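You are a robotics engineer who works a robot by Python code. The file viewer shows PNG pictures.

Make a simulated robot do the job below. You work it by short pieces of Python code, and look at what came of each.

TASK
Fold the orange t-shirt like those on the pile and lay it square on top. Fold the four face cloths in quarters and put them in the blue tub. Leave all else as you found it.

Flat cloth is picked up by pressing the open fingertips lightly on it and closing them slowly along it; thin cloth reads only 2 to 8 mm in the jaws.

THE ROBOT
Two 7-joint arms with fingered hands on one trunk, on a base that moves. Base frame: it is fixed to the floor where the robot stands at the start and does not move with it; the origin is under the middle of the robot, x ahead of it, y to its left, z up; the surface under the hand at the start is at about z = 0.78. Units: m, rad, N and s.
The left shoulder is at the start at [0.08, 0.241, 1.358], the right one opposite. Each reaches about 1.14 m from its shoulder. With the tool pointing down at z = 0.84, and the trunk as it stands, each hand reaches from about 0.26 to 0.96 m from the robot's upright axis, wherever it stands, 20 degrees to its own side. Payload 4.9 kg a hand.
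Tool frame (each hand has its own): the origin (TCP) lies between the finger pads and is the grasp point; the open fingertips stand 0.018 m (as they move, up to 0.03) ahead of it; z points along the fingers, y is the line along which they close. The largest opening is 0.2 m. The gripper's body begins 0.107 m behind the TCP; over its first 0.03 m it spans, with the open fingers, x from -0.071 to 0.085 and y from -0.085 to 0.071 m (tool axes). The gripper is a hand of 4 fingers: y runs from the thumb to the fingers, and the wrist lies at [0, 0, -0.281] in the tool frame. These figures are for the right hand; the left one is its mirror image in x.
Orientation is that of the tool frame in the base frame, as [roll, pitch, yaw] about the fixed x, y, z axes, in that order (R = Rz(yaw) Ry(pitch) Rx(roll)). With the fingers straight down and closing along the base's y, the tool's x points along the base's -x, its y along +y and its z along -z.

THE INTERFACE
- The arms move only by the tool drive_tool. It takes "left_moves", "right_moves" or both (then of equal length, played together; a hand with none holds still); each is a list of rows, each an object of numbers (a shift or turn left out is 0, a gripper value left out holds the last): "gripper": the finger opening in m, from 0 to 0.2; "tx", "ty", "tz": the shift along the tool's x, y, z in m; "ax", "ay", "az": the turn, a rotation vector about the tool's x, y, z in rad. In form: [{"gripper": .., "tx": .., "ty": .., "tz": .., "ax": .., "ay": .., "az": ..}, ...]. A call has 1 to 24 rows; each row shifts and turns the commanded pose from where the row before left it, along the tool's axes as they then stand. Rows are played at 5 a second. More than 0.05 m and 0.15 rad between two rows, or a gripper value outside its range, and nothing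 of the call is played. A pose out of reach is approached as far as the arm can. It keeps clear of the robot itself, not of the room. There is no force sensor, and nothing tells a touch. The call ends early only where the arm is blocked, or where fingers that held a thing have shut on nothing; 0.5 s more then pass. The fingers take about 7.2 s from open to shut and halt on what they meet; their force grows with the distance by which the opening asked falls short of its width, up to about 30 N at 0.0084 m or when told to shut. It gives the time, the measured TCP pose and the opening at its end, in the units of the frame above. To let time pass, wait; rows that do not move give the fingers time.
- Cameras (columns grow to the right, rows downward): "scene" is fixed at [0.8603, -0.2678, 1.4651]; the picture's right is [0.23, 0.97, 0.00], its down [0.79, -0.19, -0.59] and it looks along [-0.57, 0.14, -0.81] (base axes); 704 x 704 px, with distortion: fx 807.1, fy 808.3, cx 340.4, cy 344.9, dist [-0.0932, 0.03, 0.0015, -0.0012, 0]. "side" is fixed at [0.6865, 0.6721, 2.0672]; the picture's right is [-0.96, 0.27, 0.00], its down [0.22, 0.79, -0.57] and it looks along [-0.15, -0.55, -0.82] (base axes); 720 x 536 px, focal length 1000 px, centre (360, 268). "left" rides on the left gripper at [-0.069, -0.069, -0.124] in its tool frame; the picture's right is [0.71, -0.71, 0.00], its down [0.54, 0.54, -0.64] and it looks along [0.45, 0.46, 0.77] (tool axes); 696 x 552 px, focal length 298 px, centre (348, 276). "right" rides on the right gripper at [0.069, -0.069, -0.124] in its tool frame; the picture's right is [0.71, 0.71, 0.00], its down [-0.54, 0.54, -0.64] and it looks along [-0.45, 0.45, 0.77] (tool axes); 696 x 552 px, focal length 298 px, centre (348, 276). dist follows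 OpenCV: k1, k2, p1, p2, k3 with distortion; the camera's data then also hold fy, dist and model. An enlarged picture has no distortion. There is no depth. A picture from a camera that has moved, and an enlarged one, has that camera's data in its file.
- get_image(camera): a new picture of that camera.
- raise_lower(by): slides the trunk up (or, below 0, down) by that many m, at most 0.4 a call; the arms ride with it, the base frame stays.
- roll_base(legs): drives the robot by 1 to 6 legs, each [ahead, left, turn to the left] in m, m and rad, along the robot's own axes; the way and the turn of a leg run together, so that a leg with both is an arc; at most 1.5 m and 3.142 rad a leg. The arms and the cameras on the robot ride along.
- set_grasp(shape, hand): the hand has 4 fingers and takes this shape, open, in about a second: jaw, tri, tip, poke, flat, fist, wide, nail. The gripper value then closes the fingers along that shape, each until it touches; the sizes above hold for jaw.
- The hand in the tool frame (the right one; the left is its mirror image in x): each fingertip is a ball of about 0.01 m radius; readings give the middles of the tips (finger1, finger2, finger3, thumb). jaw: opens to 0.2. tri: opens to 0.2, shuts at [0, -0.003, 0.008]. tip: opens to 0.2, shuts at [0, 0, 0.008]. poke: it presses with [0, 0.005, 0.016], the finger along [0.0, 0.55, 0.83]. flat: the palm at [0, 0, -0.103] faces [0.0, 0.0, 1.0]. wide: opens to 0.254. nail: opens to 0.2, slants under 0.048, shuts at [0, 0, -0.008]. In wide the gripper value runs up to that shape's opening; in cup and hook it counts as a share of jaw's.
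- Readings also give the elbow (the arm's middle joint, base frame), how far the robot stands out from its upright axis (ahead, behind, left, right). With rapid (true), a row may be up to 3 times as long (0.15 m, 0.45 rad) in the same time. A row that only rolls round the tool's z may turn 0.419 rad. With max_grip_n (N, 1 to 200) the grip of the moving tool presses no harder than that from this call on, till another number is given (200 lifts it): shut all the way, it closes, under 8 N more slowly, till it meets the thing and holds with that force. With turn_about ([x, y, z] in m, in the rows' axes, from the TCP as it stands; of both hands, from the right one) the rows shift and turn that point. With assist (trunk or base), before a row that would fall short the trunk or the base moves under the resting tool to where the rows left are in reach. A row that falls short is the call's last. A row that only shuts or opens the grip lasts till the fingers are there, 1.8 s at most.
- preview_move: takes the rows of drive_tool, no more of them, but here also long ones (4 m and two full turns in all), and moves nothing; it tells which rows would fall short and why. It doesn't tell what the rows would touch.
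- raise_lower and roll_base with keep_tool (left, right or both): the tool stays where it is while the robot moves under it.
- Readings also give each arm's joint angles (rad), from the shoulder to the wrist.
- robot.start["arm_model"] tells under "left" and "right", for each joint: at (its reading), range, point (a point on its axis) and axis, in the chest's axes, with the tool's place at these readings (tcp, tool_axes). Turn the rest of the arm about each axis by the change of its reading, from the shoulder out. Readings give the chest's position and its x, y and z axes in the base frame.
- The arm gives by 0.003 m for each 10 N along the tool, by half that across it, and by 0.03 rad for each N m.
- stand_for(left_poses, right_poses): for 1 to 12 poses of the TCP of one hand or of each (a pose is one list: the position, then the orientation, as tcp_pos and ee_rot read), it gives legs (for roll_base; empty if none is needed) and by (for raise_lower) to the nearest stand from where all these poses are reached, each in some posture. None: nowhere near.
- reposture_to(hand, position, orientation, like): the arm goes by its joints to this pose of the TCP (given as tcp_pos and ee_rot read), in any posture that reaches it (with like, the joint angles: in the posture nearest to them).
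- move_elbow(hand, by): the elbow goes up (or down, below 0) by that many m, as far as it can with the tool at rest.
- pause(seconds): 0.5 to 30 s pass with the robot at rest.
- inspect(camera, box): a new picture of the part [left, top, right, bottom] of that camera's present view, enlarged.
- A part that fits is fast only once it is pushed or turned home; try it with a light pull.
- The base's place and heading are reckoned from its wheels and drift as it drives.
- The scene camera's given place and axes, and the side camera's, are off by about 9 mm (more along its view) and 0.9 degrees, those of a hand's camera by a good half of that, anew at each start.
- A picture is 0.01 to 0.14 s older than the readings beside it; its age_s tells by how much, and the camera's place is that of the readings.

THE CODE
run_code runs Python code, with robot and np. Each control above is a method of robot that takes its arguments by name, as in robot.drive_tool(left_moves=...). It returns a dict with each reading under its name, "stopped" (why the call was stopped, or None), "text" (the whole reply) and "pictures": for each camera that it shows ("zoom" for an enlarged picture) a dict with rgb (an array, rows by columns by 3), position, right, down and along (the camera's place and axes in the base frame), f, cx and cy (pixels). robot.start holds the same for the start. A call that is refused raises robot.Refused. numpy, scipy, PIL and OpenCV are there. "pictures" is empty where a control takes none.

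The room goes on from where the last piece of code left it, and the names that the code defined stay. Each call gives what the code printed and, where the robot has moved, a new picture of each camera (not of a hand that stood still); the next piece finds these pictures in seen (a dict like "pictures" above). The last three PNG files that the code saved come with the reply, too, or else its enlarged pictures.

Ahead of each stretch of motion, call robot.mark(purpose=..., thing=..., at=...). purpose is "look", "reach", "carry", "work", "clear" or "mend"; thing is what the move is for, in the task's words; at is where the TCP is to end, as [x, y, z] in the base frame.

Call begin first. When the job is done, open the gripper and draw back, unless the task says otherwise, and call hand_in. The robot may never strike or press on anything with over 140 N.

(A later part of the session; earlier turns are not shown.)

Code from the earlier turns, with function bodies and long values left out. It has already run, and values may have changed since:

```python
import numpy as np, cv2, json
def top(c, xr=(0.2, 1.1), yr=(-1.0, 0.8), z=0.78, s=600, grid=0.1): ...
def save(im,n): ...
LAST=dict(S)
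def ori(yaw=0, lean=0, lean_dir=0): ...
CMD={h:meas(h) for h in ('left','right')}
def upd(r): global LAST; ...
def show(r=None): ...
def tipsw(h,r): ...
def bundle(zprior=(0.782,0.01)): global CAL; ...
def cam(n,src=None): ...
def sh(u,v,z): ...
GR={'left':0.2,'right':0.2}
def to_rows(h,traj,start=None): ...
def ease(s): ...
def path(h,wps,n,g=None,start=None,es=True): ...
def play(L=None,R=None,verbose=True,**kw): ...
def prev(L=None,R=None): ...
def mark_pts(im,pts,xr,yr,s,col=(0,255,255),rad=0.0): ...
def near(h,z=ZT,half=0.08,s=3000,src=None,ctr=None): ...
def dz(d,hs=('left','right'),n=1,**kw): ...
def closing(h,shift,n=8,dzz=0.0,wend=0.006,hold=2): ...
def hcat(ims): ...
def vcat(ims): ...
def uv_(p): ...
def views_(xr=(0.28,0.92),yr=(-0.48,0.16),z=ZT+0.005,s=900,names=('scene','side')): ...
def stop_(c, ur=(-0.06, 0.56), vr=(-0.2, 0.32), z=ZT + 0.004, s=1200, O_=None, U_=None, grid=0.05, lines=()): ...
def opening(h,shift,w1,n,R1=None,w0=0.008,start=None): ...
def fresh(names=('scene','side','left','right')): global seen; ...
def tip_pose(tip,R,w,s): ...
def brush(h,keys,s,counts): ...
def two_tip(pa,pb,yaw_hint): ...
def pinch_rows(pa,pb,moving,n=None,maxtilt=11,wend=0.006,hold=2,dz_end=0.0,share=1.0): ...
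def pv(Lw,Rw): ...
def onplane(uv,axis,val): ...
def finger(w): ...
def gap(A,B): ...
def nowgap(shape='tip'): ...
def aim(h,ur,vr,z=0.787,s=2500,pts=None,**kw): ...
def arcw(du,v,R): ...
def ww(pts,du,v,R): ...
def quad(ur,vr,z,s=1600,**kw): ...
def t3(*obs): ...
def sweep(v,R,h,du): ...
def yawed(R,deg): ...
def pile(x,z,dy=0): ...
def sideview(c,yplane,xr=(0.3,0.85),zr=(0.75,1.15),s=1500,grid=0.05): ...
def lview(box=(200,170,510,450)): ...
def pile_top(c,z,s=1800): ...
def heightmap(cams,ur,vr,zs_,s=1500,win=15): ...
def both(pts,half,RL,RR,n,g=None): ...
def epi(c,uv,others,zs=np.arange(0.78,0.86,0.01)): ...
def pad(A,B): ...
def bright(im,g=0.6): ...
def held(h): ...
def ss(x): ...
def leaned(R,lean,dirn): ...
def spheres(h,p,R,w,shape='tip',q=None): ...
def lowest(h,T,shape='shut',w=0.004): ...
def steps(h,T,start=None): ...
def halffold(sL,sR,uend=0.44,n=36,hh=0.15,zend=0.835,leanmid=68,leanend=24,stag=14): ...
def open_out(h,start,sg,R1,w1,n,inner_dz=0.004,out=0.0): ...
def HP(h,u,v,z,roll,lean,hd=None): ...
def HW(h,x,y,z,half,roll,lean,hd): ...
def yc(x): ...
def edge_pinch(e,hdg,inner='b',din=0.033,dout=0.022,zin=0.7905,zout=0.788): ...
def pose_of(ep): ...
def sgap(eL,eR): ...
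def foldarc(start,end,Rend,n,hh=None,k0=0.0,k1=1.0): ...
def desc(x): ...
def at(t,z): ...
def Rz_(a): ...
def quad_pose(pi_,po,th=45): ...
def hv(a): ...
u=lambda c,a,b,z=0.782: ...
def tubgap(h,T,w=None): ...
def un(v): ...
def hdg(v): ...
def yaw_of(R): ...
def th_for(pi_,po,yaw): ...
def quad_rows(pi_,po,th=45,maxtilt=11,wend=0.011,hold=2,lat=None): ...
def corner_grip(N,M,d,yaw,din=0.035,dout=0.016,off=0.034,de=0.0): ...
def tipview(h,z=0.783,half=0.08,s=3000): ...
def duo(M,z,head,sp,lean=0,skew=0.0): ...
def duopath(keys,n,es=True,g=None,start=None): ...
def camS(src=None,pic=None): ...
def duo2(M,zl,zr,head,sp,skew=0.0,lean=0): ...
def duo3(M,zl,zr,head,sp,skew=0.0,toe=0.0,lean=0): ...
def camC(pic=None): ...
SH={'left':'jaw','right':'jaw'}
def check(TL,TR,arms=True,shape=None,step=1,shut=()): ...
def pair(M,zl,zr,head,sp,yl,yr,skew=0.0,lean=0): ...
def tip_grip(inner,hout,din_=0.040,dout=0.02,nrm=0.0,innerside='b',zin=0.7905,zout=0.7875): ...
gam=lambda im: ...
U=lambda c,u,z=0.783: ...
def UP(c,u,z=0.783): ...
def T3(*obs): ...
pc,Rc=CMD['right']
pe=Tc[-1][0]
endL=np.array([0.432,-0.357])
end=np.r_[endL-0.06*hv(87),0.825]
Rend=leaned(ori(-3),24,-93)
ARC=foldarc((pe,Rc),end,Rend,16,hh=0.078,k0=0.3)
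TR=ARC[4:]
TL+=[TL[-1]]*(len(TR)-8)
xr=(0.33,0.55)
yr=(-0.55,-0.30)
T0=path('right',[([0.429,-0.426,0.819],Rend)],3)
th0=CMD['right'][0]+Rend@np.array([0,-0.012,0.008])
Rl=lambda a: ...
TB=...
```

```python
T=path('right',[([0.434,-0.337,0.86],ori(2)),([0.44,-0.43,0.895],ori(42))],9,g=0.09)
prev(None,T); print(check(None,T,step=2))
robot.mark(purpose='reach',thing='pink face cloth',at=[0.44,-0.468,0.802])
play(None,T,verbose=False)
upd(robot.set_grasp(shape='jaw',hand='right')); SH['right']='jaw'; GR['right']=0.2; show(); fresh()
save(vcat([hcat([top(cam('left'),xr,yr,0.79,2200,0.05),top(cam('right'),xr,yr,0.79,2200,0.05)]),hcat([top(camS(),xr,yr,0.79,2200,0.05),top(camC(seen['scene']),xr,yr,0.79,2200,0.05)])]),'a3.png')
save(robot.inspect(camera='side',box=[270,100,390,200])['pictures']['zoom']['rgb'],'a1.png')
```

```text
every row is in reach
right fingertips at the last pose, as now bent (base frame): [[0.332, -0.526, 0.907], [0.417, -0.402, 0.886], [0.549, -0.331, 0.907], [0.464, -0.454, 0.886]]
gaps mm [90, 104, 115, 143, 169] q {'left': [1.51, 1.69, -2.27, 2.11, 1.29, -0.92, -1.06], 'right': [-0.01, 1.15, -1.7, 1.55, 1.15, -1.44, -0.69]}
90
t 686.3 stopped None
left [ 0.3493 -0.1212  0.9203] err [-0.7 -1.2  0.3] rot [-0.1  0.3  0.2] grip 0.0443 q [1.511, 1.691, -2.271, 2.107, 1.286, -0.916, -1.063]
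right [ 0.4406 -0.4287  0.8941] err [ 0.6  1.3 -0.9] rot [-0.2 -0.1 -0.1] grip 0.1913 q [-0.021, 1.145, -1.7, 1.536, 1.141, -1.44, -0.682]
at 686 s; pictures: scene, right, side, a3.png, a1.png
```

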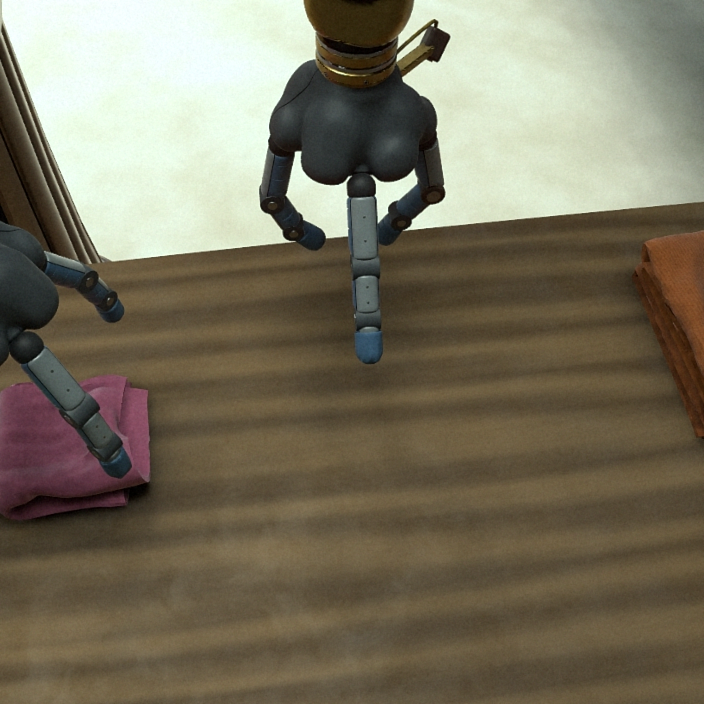

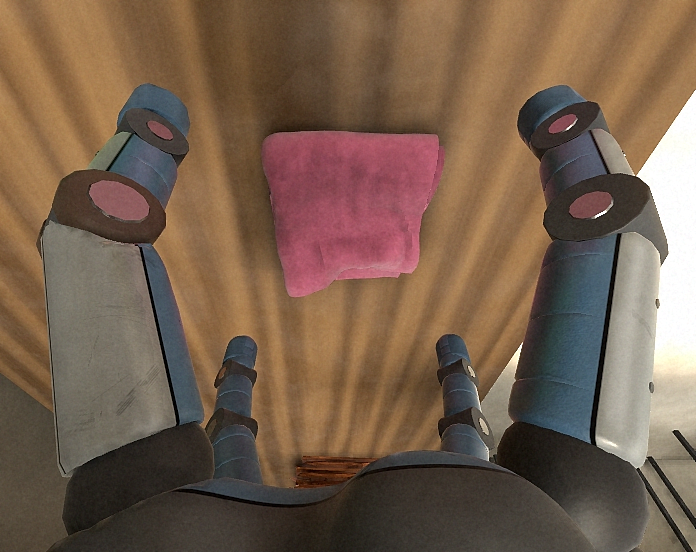

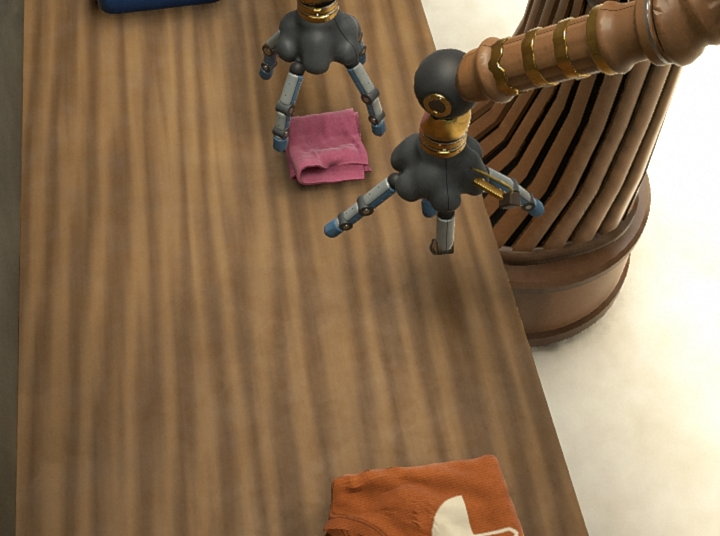

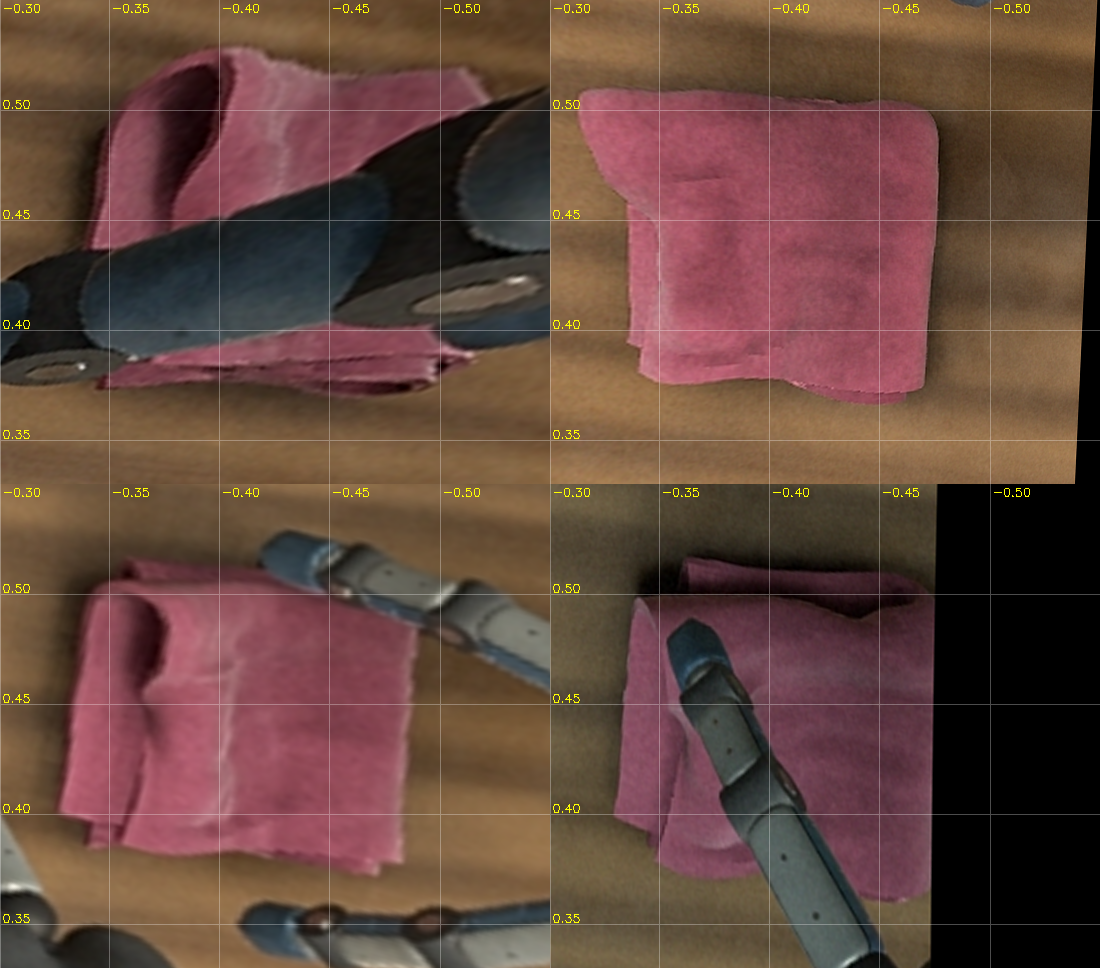

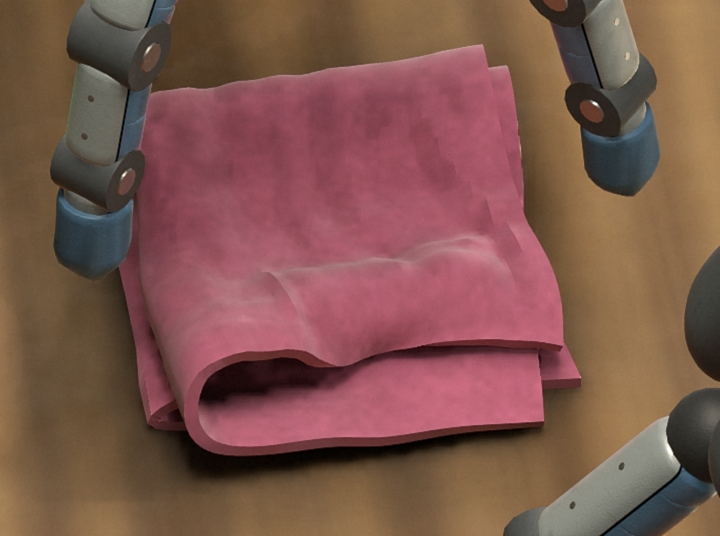

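```python
e=np.array([0.44,-0.481]); hin=87
pi_=np.r_[e+0.046*hv(hin),0.7995]; po=np.r_[e-0.019*hv(hin),0.7875]
th=th_for(pi_,po,42); p,R,w=quad_pose(pi_,po,th); print(th,p,yaw_of(R),w)
n=int(np.ceil((0.2-w)/0.0055)); 
TA=path('right',[(p+[0,0.008,0.05],R),(p+[0,0,0.022],R)],n,g=w)
prev(None,TA); print(lowest('right',TA,'jaw',0.2)[::4])
play(None,TA); fresh()
save(tipview('right',0.795,0.09),'a1.png')
```

```text
135 [ 0.4406 -0.469   0.8014] 42.4800429584908 0.07347726996441431
every row is in reach
right fingertips at the last pose, as now bent (base frame): [[0.359, -0.539, 0.8], [0.369, -0.386, 0.828], [0.523, -0.394, 0.829], [0.516, -0.547, 0.801]]
[0.875, 0.866, 0.851, 0.834, 0.818, 0.805]
t 691.7 stopped None
left [ 0.3493 -0.1211  0.9203] err [-0.7 -1.1  0.3] rot [-0.1  0.3  0.2] grip 0.0443 q [1.511, 1.693, -2.271, 2.107, 1.288, -0.916, -1.065]
right [ 0.4414 -0.4671  0.8224] err [ 0.8  1.9 -1. ] rot [-0.2 -0.1  0. ] grip 0.0728 q [0.192, 1.023, -1.81, 1.618, 0.991, -1.213, -0.752]
right tips [[0.0446, 0.0004, 0.0077], [0.0002, 0.0462, 0.008], [-0.0465, -0.0003, 0.0078], [0.0001, -0.0464, 0.0079]]
at 692 s; pictures: scene, right, side, a1.png
```

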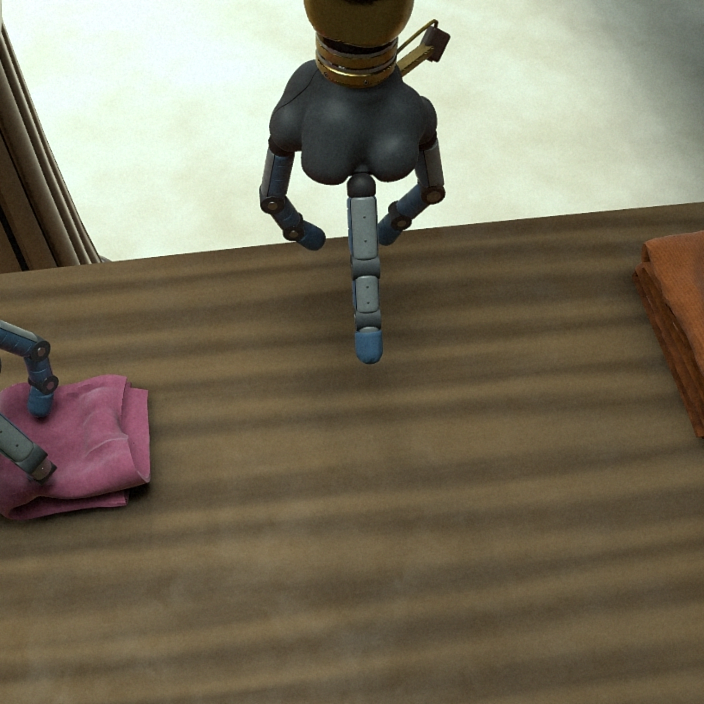

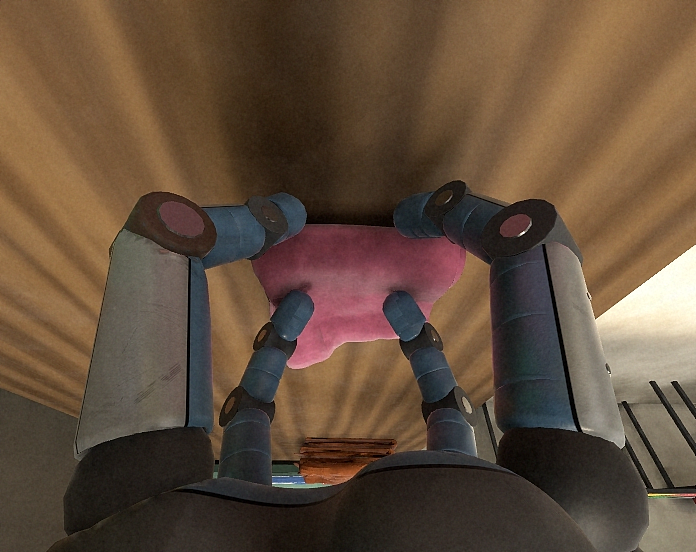

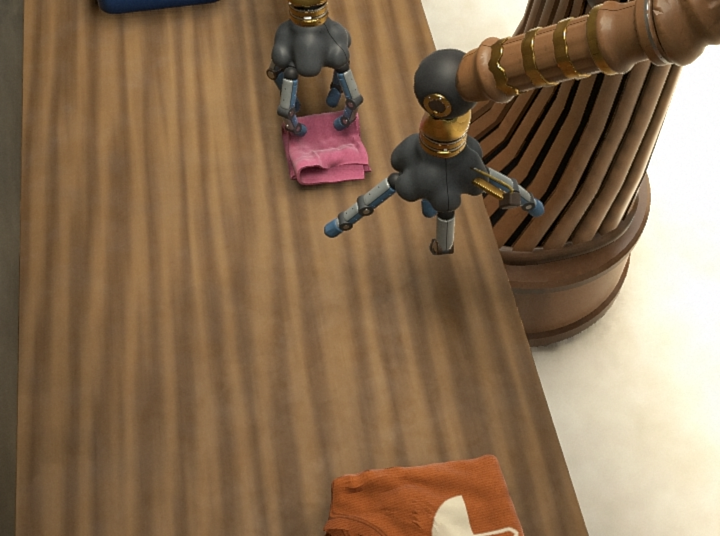

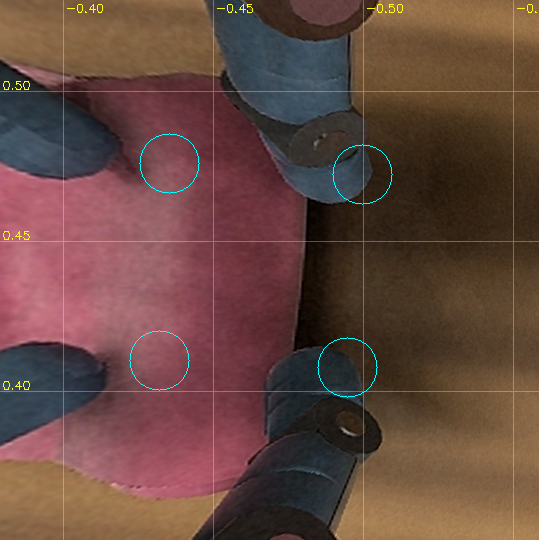

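```python
T1=path('right',[(p,R)],3,g=w); T2=quad_rows(pi_,po,th,maxtilt=20)
pe,Re,_=T2[-1]; print(pe,len(T2))
T3_=path('right',[(pe+[0.0,0.01,0.04],Re),(pe+[0.012,0.0,0.11],Re)],6,start=(pe,Re))
prev(None,T1+T2+T3_)
play(None,T1+T2,verbose=False)
robot.mark(purpose='carry',thing='pink face cloth',at=[0.635,-0.895,0.86])
play(None,T3_); fresh()
save(robot.inspect(camera='side',box=[260,40,400,190])['pictures']['zoom']['rgb'],'a1.png')
save(robot.inspect(camera='scene',box=[0,280,220,500])['pictures']['zoom']['rgb'],'a2.png')
```

```text
[ 0.4417 -0.4481  0.7988] 16
every row is in reach
right fingertips at the last pose, as now bent (base frame): [[0.421, -0.473, 0.89], [0.424, -0.412, 0.912], [0.489, -0.415, 0.912], [0.485, -0.476, 0.89]]
t 697.4 stopped None
left [ 0.3493 -0.1212  0.9203] err [-0.7 -1.2  0.3] rot [-0.1  0.3  0.2] grip 0.0443 q [1.511, 1.691, -2.271, 2.105, 1.288, -0.916, -1.065]
right [ 0.4543 -0.4466  0.9078] err [ 0.6  1.5 -1. ] rot [-0.1  0.  -0.1] grip 0.0313 q [0.278, 1.054, -1.726, 1.758, 1.026, -1.183, -0.761]
right tips [[0.0168, -0.0018, 0.0033], [-0.0004, 0.021, 0.0056], [-0.0187, 0.0014, 0.0054], [0.0, -0.0216, 0.0066]]
at 698 s; pictures: scene, right, side, a1.png, a2.png
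```

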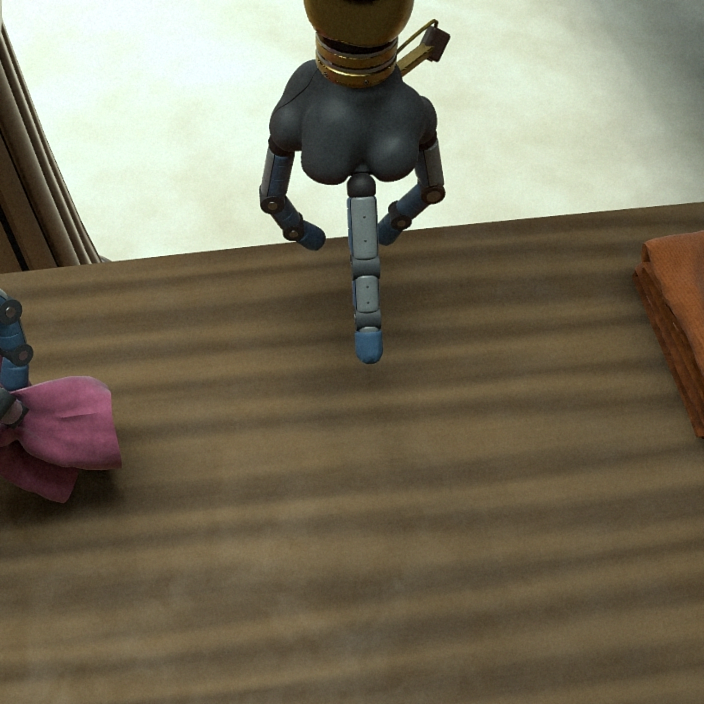

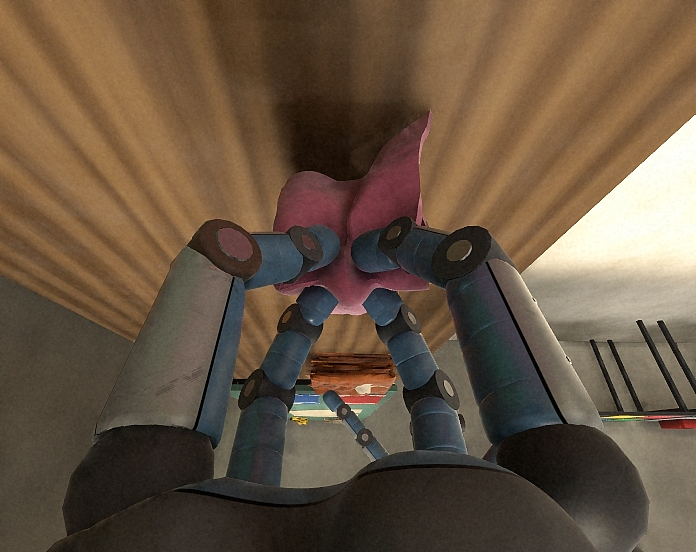

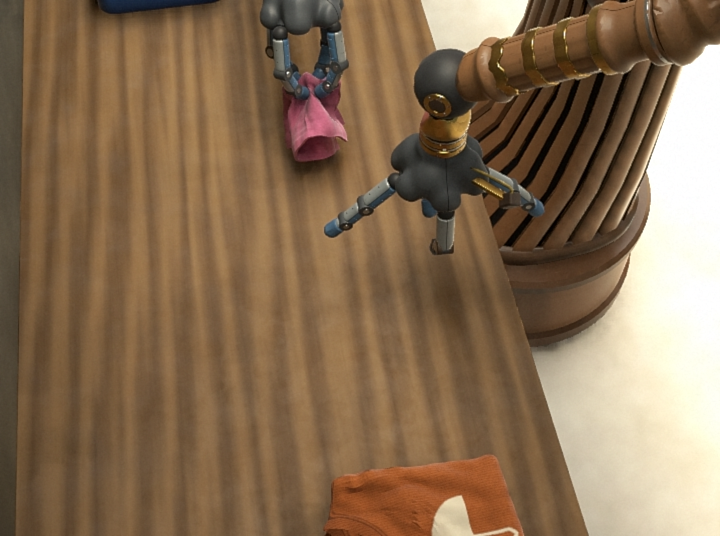

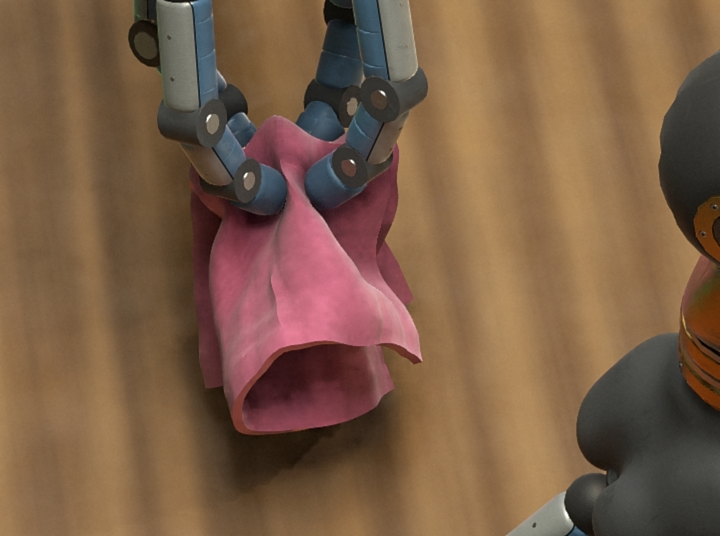

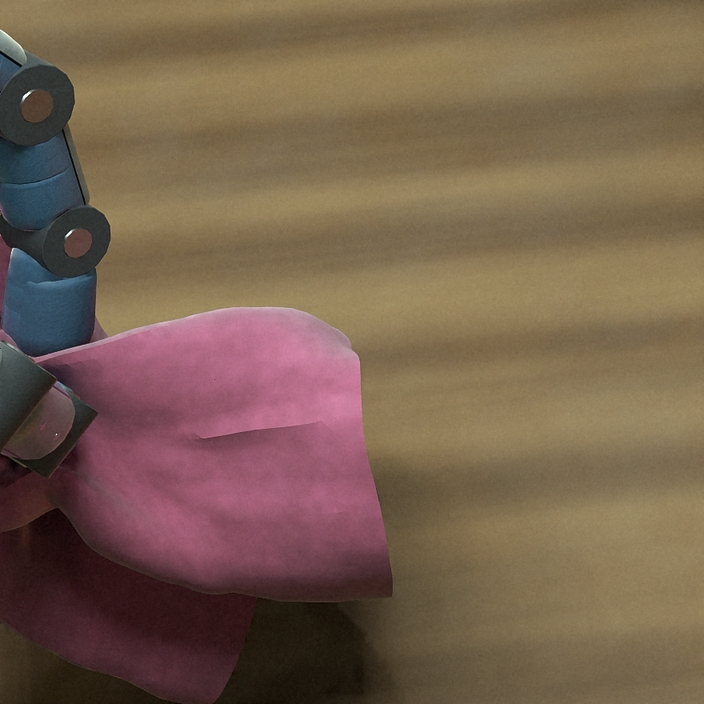

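```python
zs=camS(pic=robot.inspect(camera='side',box=[260,40,400,190])['pictures']['zoom'])
print('low corner'); T3((cam('right'),(430,112)),(zs,(411,301)))
print('tilt',np.degrees(np.arccos(-Re[2,2])),hdg(Re[:,2]))
def RP(hin_,lean): return leaned(ori(hin_-45),lean,hin_)
HI=-94.5
TC=path('right',[([0.50,-0.57,0.975],RP(35,22)),([0.58,-0.76,1.01],RP(-30,25)),([0.625,-0.91,0.995],RP(-80,28)),([0.634,-0.975,0.965],RP(HI,30))],27)
rows=to_rows('right',TC); print(max(np.linalg.norm([r['ax'],r['ay'],r['az']]) for r in rows),max(np.linalg.norm([r['tx'],r['ty'],r['tz']]) for r in rows))
prev(None,TC); print(check(None,TC,step=6)); print(tubgap('right',TC,0.03)[-8:])
```

```text
low corner
[ 0.3965 -0.4578  0.7807] [array([-3.3, -0.2]), array([ 4.5, -1.7])]
tilt 19.9999999999999 87.0
0.15274131306591163 0.029202838425604623
every row is in reach
right fingertips at the last pose, as now bent (base frame): [[0.645, -0.965, 0.956], [0.647, -0.991, 0.967], [0.62, -0.987, 0.968], [0.62, -0.963, 0.952]]
gaps mm [231, 309, 352, 352, 352, 352] q {'left': [1.51, 1.69, -2.27, 2.11, 1.28, -0.92, -1.07], 'right': [0.73, 1.05, -1.53, 1.56, 0.71, -2.0, 1.6]}
231
[98, 95, 97, 102, 110, 106, 102, 100]
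at 698 s; pictures: scene, side, 1254_zoom.png
```

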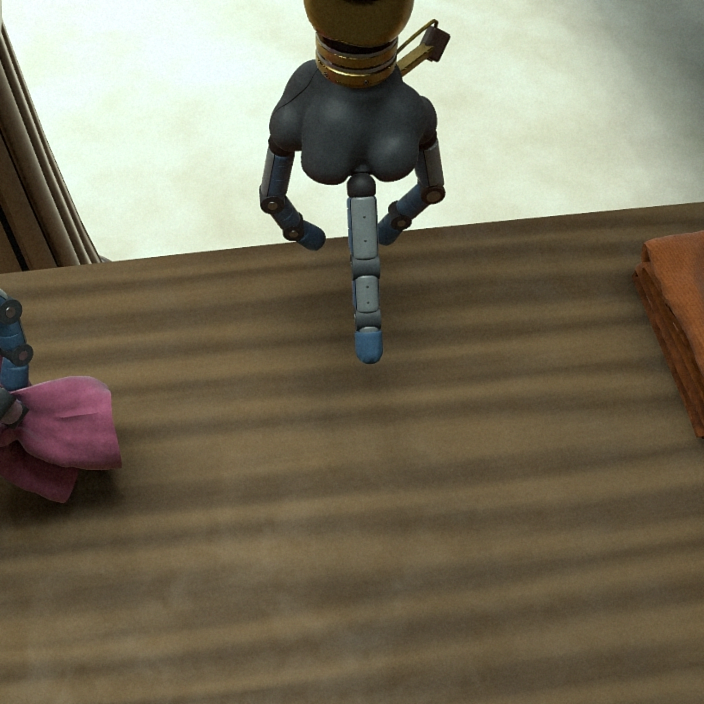

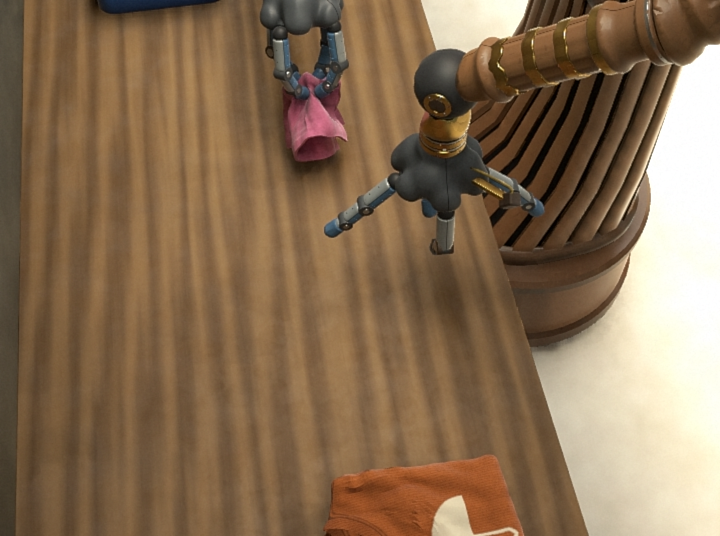

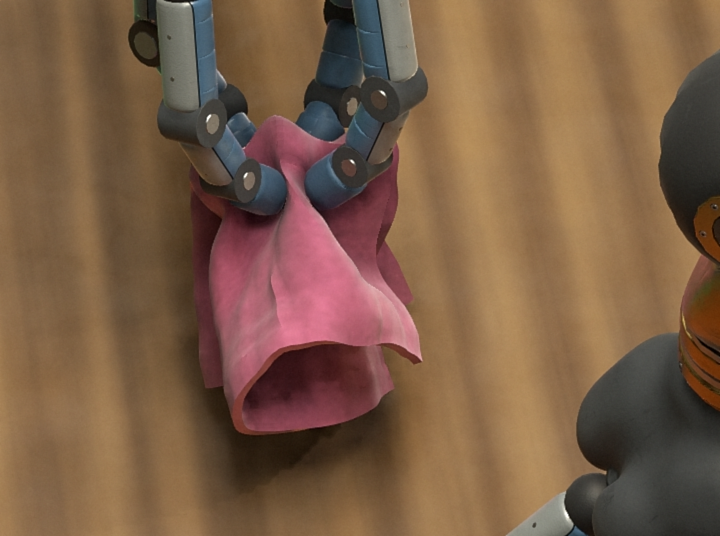

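```python
TC=path('right',[([0.50,-0.57,0.99],RP(35,23)),([0.58,-0.76,1.035],RP(-30,28)),([0.625,-0.92,1.02],RP(-80,34)),([0.633,-1.0,0.98],RP(HI,38))],30)
rows=to_rows('right',TC); print(max(np.linalg.norm([r['ax'],r['ay'],r['az']]) for r in rows))
r=prev(None,TC); assert 'every row' in r['text']; print(tubgap('right',TC,0.03)[-8:])
play(None,TC); fresh()
save(top(cam('right'),(0.48,0.80),(-1.15,-0.78),0.83,1800,0.05),'a3.png')
```

```text
0.1382797490098872
every row is in reach
right fingertips at the last pose, as now bent (base frame): [[0.644, -0.991, 0.97], [0.646, -1.015, 0.985], [0.619, -1.012, 0.985], [0.619, -0.989, 0.966]]
[120, 121, 125, 131, 127, 120, 114, 109]
t 704.9 stopped None
left [ 0.3492 -0.1215  0.9203] err [-0.8 -1.5  0.3] rot [0.  0.3 0.2] grip 0.0443 q [1.511, 1.689, -2.272, 2.105, 1.286, -0.915, -1.065]
right [ 0.6329 -0.9988  0.9797] err [-0.1  1.2 -0.3] rot [ 0.1 -0.2  0.1] grip 0.022 q [0.642, 1.424, -1.941, 1.55, 1.1, -1.78, 1.861]
right tips [[0.0163, -0.0082, 0.0052], [0.0057, 0.0168, 0.0057], [-0.0125, 0.0037, 0.0052], [0.0005, -0.0189, 0.0081]]
at 706 s; pictures: scene, right, side, a3.png
```

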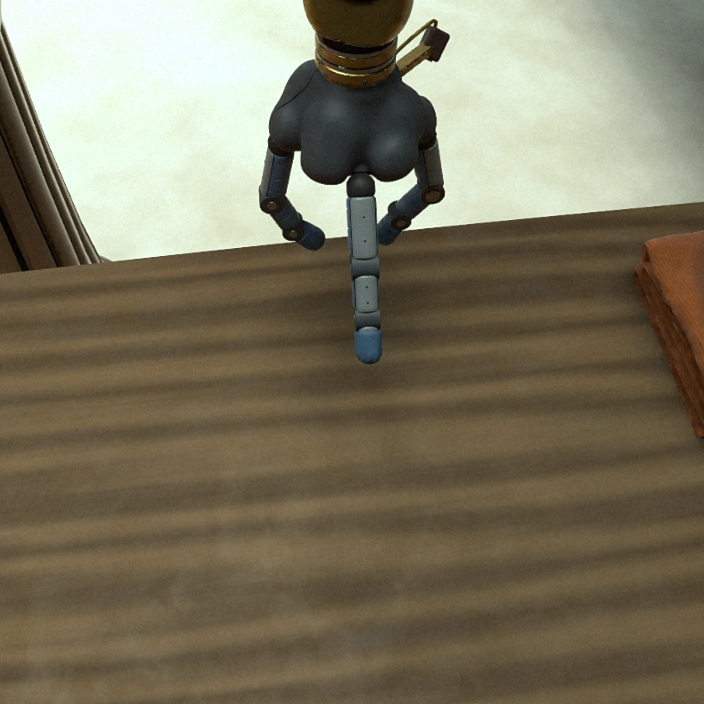

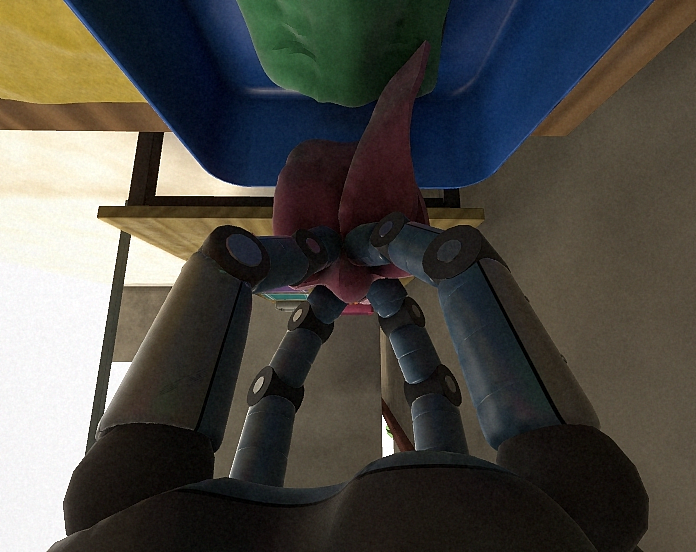

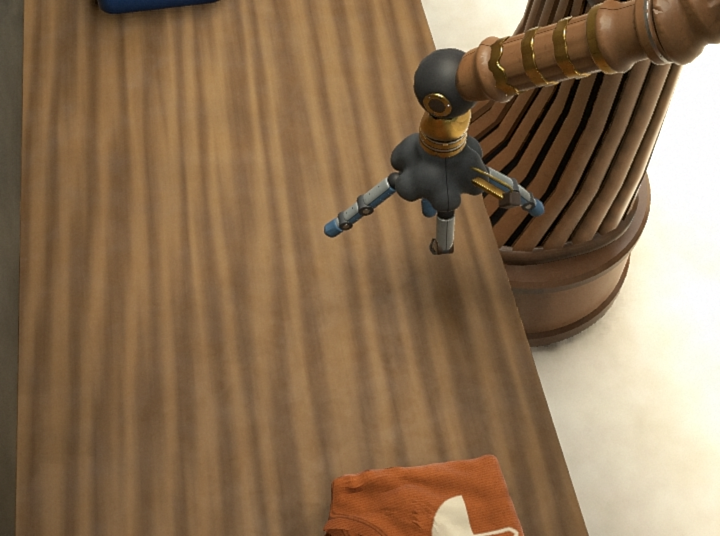

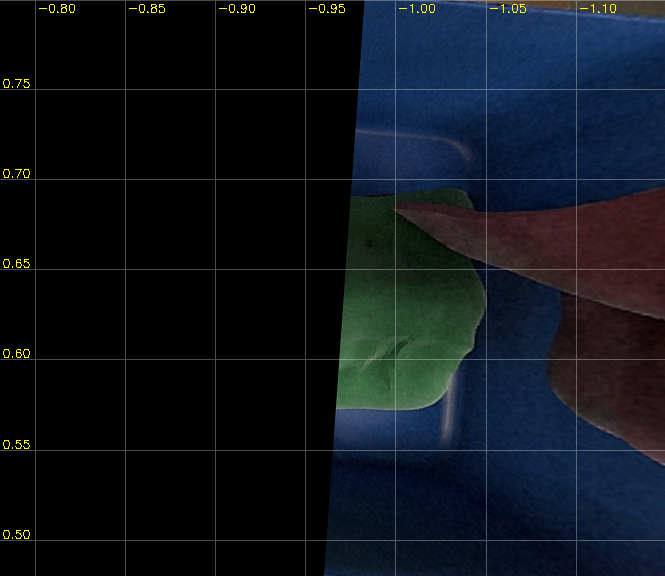

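```python
TD=path('right',[([0.634,-1.002,0.95],RP(HI,37)),([0.637,-0.955,0.898],RP(HI,26)),([0.639,-0.925,0.872],RP(HI,16))],11)
r=prev(None,TD); assert 'every row' in r['text']; print(tubgap('right',TD,0.03))
play(None,TD); fresh()
save(gam(seen['right']['rgb']),'a1.png')
save(top(cam('right'),(0.48,0.80),(-1.15,-0.78),0.84,1800,0.05),'a3.png')
```

```text
every row is in reach
right fingertips at the last pose, as now bent (base frame): [[0.647, -0.91, 0.863], [0.655, -0.934, 0.868], [0.632, -0.936, 0.87], [0.627, -0.912, 0.86]]
[102, 92, 81, 76, 69, 63, 57, 47, 39, 34, 31]
t 708.4 stopped None
left [ 0.3493 -0.1216  0.9206] err [-0.7 -1.6  0.6] rot [0.  0.3 0.2] grip 0.0443 q [1.511, 1.691, -2.271, 2.107, 1.288, -0.915, -1.065]
right [ 0.6395 -0.9242  0.8719] err [ 0.5  0.8 -0.1] rot [-0.2  0.2  0.1] grip 0.0217 q [0.684, 1.248, -1.871, 1.466, 1.105, -1.489, 1.78]
right tips [[0.0163, -0.0082, 0.0052], [0.006, 0.0155, 0.0057], [-0.0132, 0.004, 0.0035], [0.0003, -0.0191, 0.008]]
at 709 s; pictures: scene, right, side, a1.png, a3.png
```

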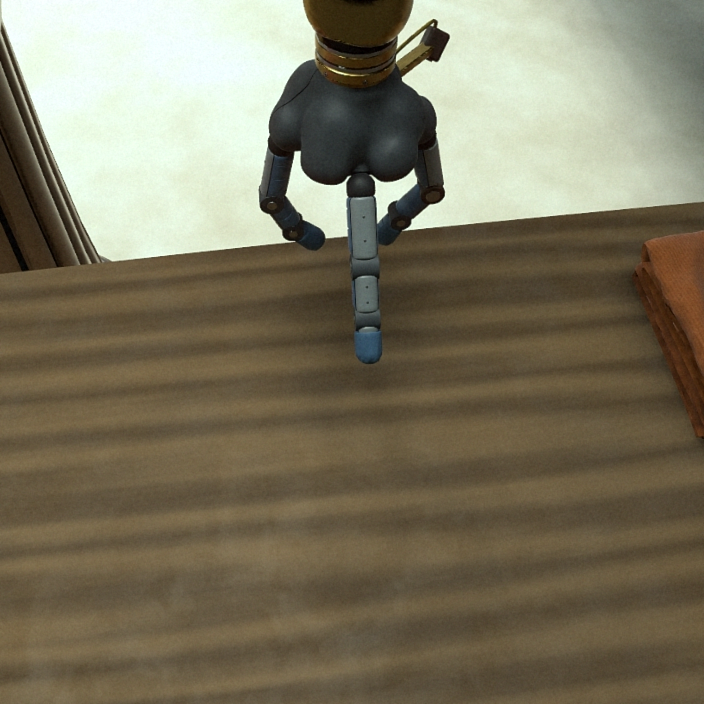

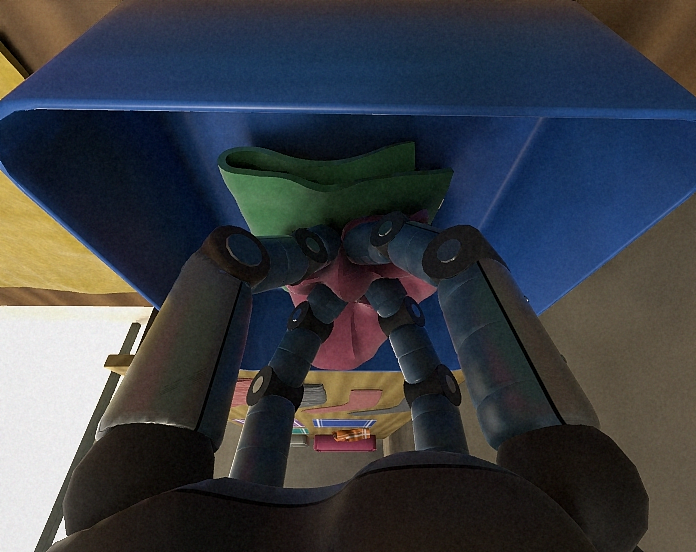

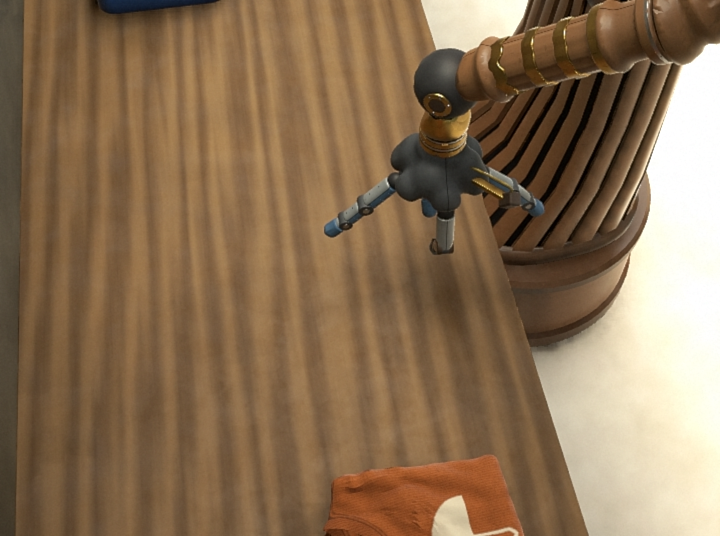

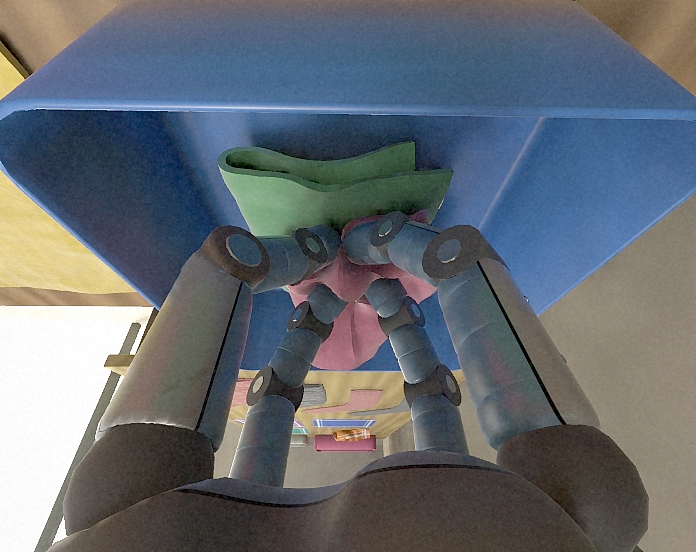

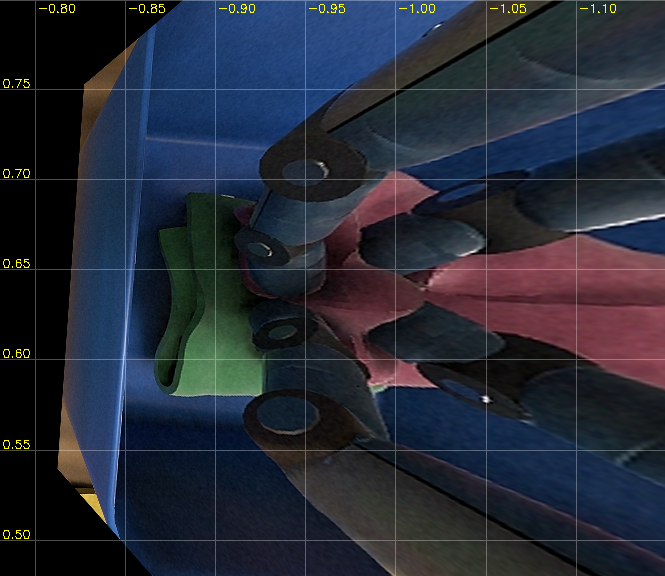

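```python
TD=path('right',[([0.64,-0.903,0.852],RP(HI,8))],4)
O=opening('right',[0,0.002,0.012],0.058,7,w0=0.02,R1=RP(HI,2),start=(TD[-1][0],TD[-1][1]))
Uu=path('right',[([0.638,-0.905,0.91],RP(HI,0)),([0.62,-0.905,0.955],RP(HI,0))],6,start=(O[-1][0],O[-1][1]))
r=prev(None,TD+O+Uu); assert 'every row' in r['text']; print(tubgap('right',TD+O+Uu,0.025))
play(None,TD,verbose=False)
robot.mark(purpose='clear',thing='pink face cloth',at=[0.62,-0.905,0.955])
play(None,O+Uu); fresh()
save(gam(robot.inspect(camera='right',box=[200,60,540,360])['pictures']['zoom']['rgb']),'a1.png')
save(gam(top(cam('right'),(0.48,0.80),(-1.15,-0.78),0.85,1800,0.05)),'a3.png')
```

```text
every row is in reach
right fingertips at the last pose, as now bent (base frame): [[0.628, -0.888, 0.95], [0.635, -0.912, 0.949], [0.613, -0.915, 0.951], [0.607, -0.888, 0.947]]
[28, 21, 15, 11, 12, 13, 13, 13, 14, 15, 15, 21, 31, 40, 50, 62, 70]
t 717.1 stopped None
left [ 0.3492 -0.1216  0.9206] err [-0.8 -1.6  0.6] rot [0.  0.3 0.2] grip 0.0443 q [1.511, 1.693, -2.271, 2.105, 1.288, -0.915, -1.066]
right [ 0.62   -0.9042  0.9544] err [ 0.   0.8 -0.6] rot [ 0.1 -0.   0.2] grip 0.058 q [0.876, 1.274, -1.735, 1.684, 1.257, -1.445, 1.719]
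right tips [[0.0389, 0.0001, 0.0077], [-0.0001, 0.0393, 0.0076], [-0.0391, 0.0, 0.0081], [0.0, -0.0392, 0.0078]]
at 717 s; pictures: scene, right, side, a1.png, a3.png
```

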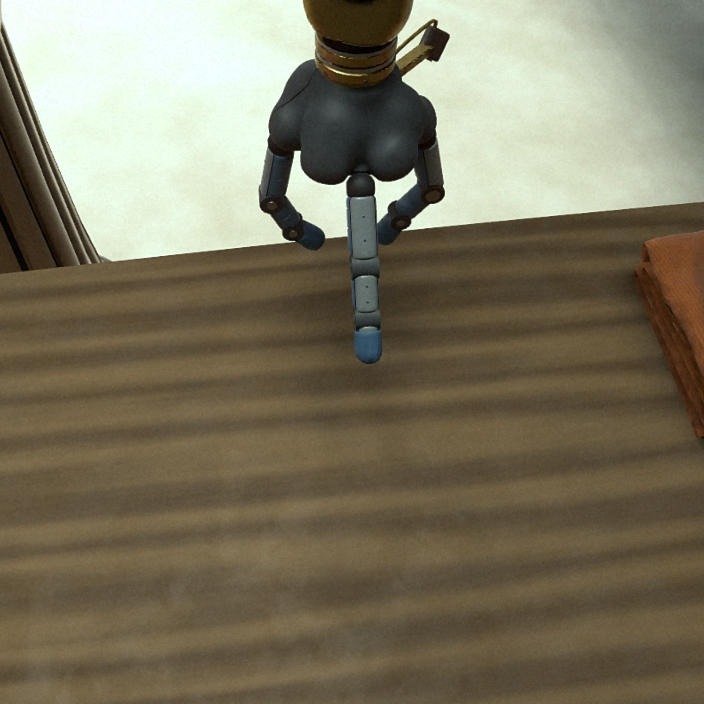

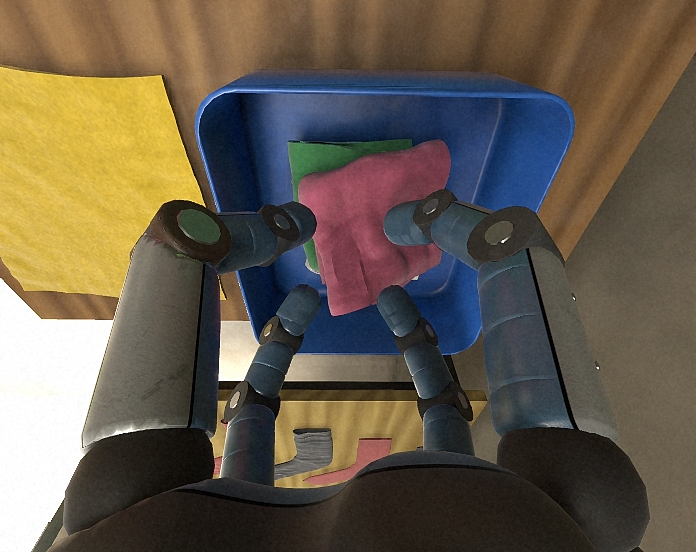

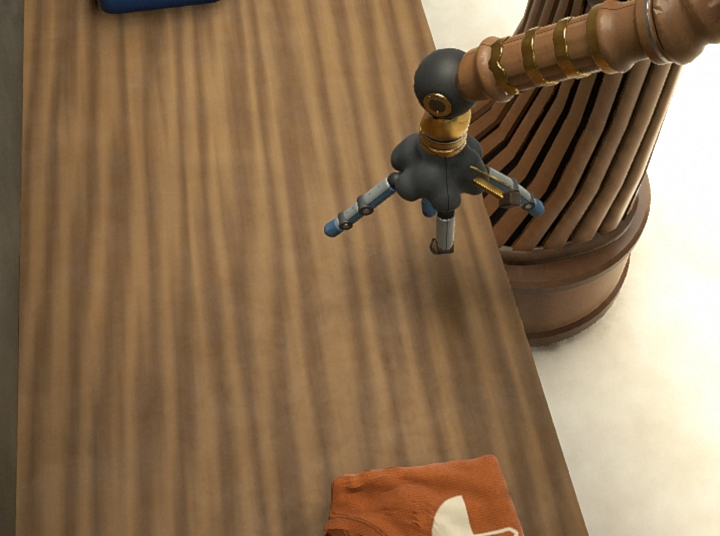

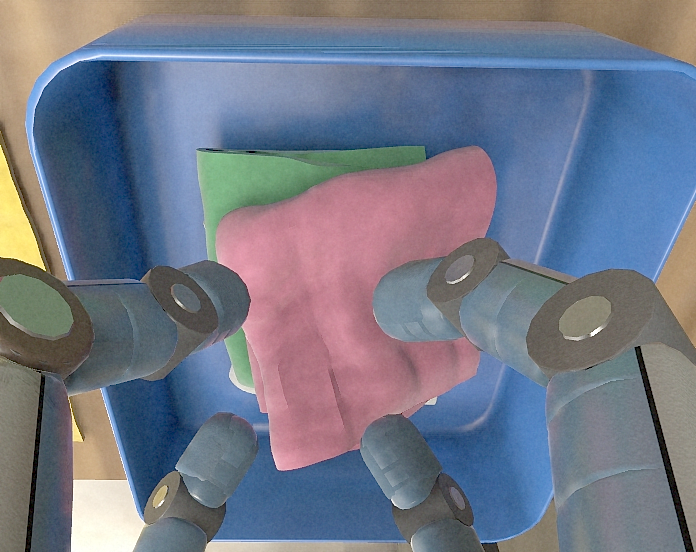

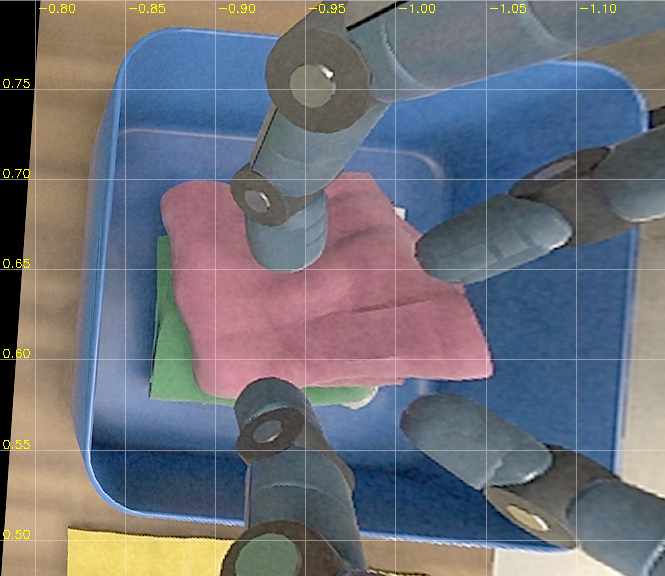

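```python
RY=ori(-143); P0=np.array([0.331,-0.894,0.7995])
TA=path('right',[([0.50,-0.90,0.95],ori(-141)),([0.37,-0.896,0.875],RY),(P0+[0,0,0.022],RY)],14,g=0.135)
r=prev(None,TA); assert 'every row' in r['text']; print(tubgap('right',TA,0.058)); print([round(t[2],3) for t in TA])
robot.mark(purpose='reach',thing='yellow face cloth',at=P0.round(3).tolist())
play(None,TA); fresh()
save(mark_pts(top(cam('right'),(0.14,0.56),(-1.14,-0.74),0.783,1500,0.05),tipsw('right',LAST),(0.14,0.56),(-1.14,-0.74),1500,rad=0.01),'a3.png')
```

```text
every row is in reach
right fingertips at the last pose, as now bent (base frame): [[0.362, -0.869, 0.813], [0.355, -0.923, 0.813], [0.3, -0.916, 0.813], [0.308, -0.861, 0.813]]
[67, 58, 53, 56, 52, 47, 44, 52, 68, 83, 97, 107, 116, 122]
[np.float64(0.064), np.float64(0.069), np.float64(0.074), np.float64(0.08), np.float64(0.085), np.float64(0.091), np.float64(0.096), np.float64(0.102), np.float64(0.108), np.float64(0.113), np.float64(0.118), np.float64(0.124), np.float64(0.13), np.float64(0.135)]
t 720.3 stopped None
left [ 0.3493 -0.1217  0.9206] err [-0.7 -1.7  0.6] rot [0.  0.3 0.2] grip 0.0443 q [1.51, 1.691, -2.271, 2.103, 1.288, -0.916, -1.066]
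right [ 0.3307 -0.8926  0.8205] err [-0.3  1.4 -1. ] rot [0.1 0.2 0.1] grip 0.1345 q [1.281, 1.117, -2.285, 2.215, 0.77, -1.361, 2.122]
right tips [[0.078, -0.0006, 0.0086], [0.0, 0.077, 0.0078], [-0.0772, 0.0002, 0.0081], [0.0005, -0.0771, 0.0078]]
at 720 s; pictures: scene, right, side, a3.png
```

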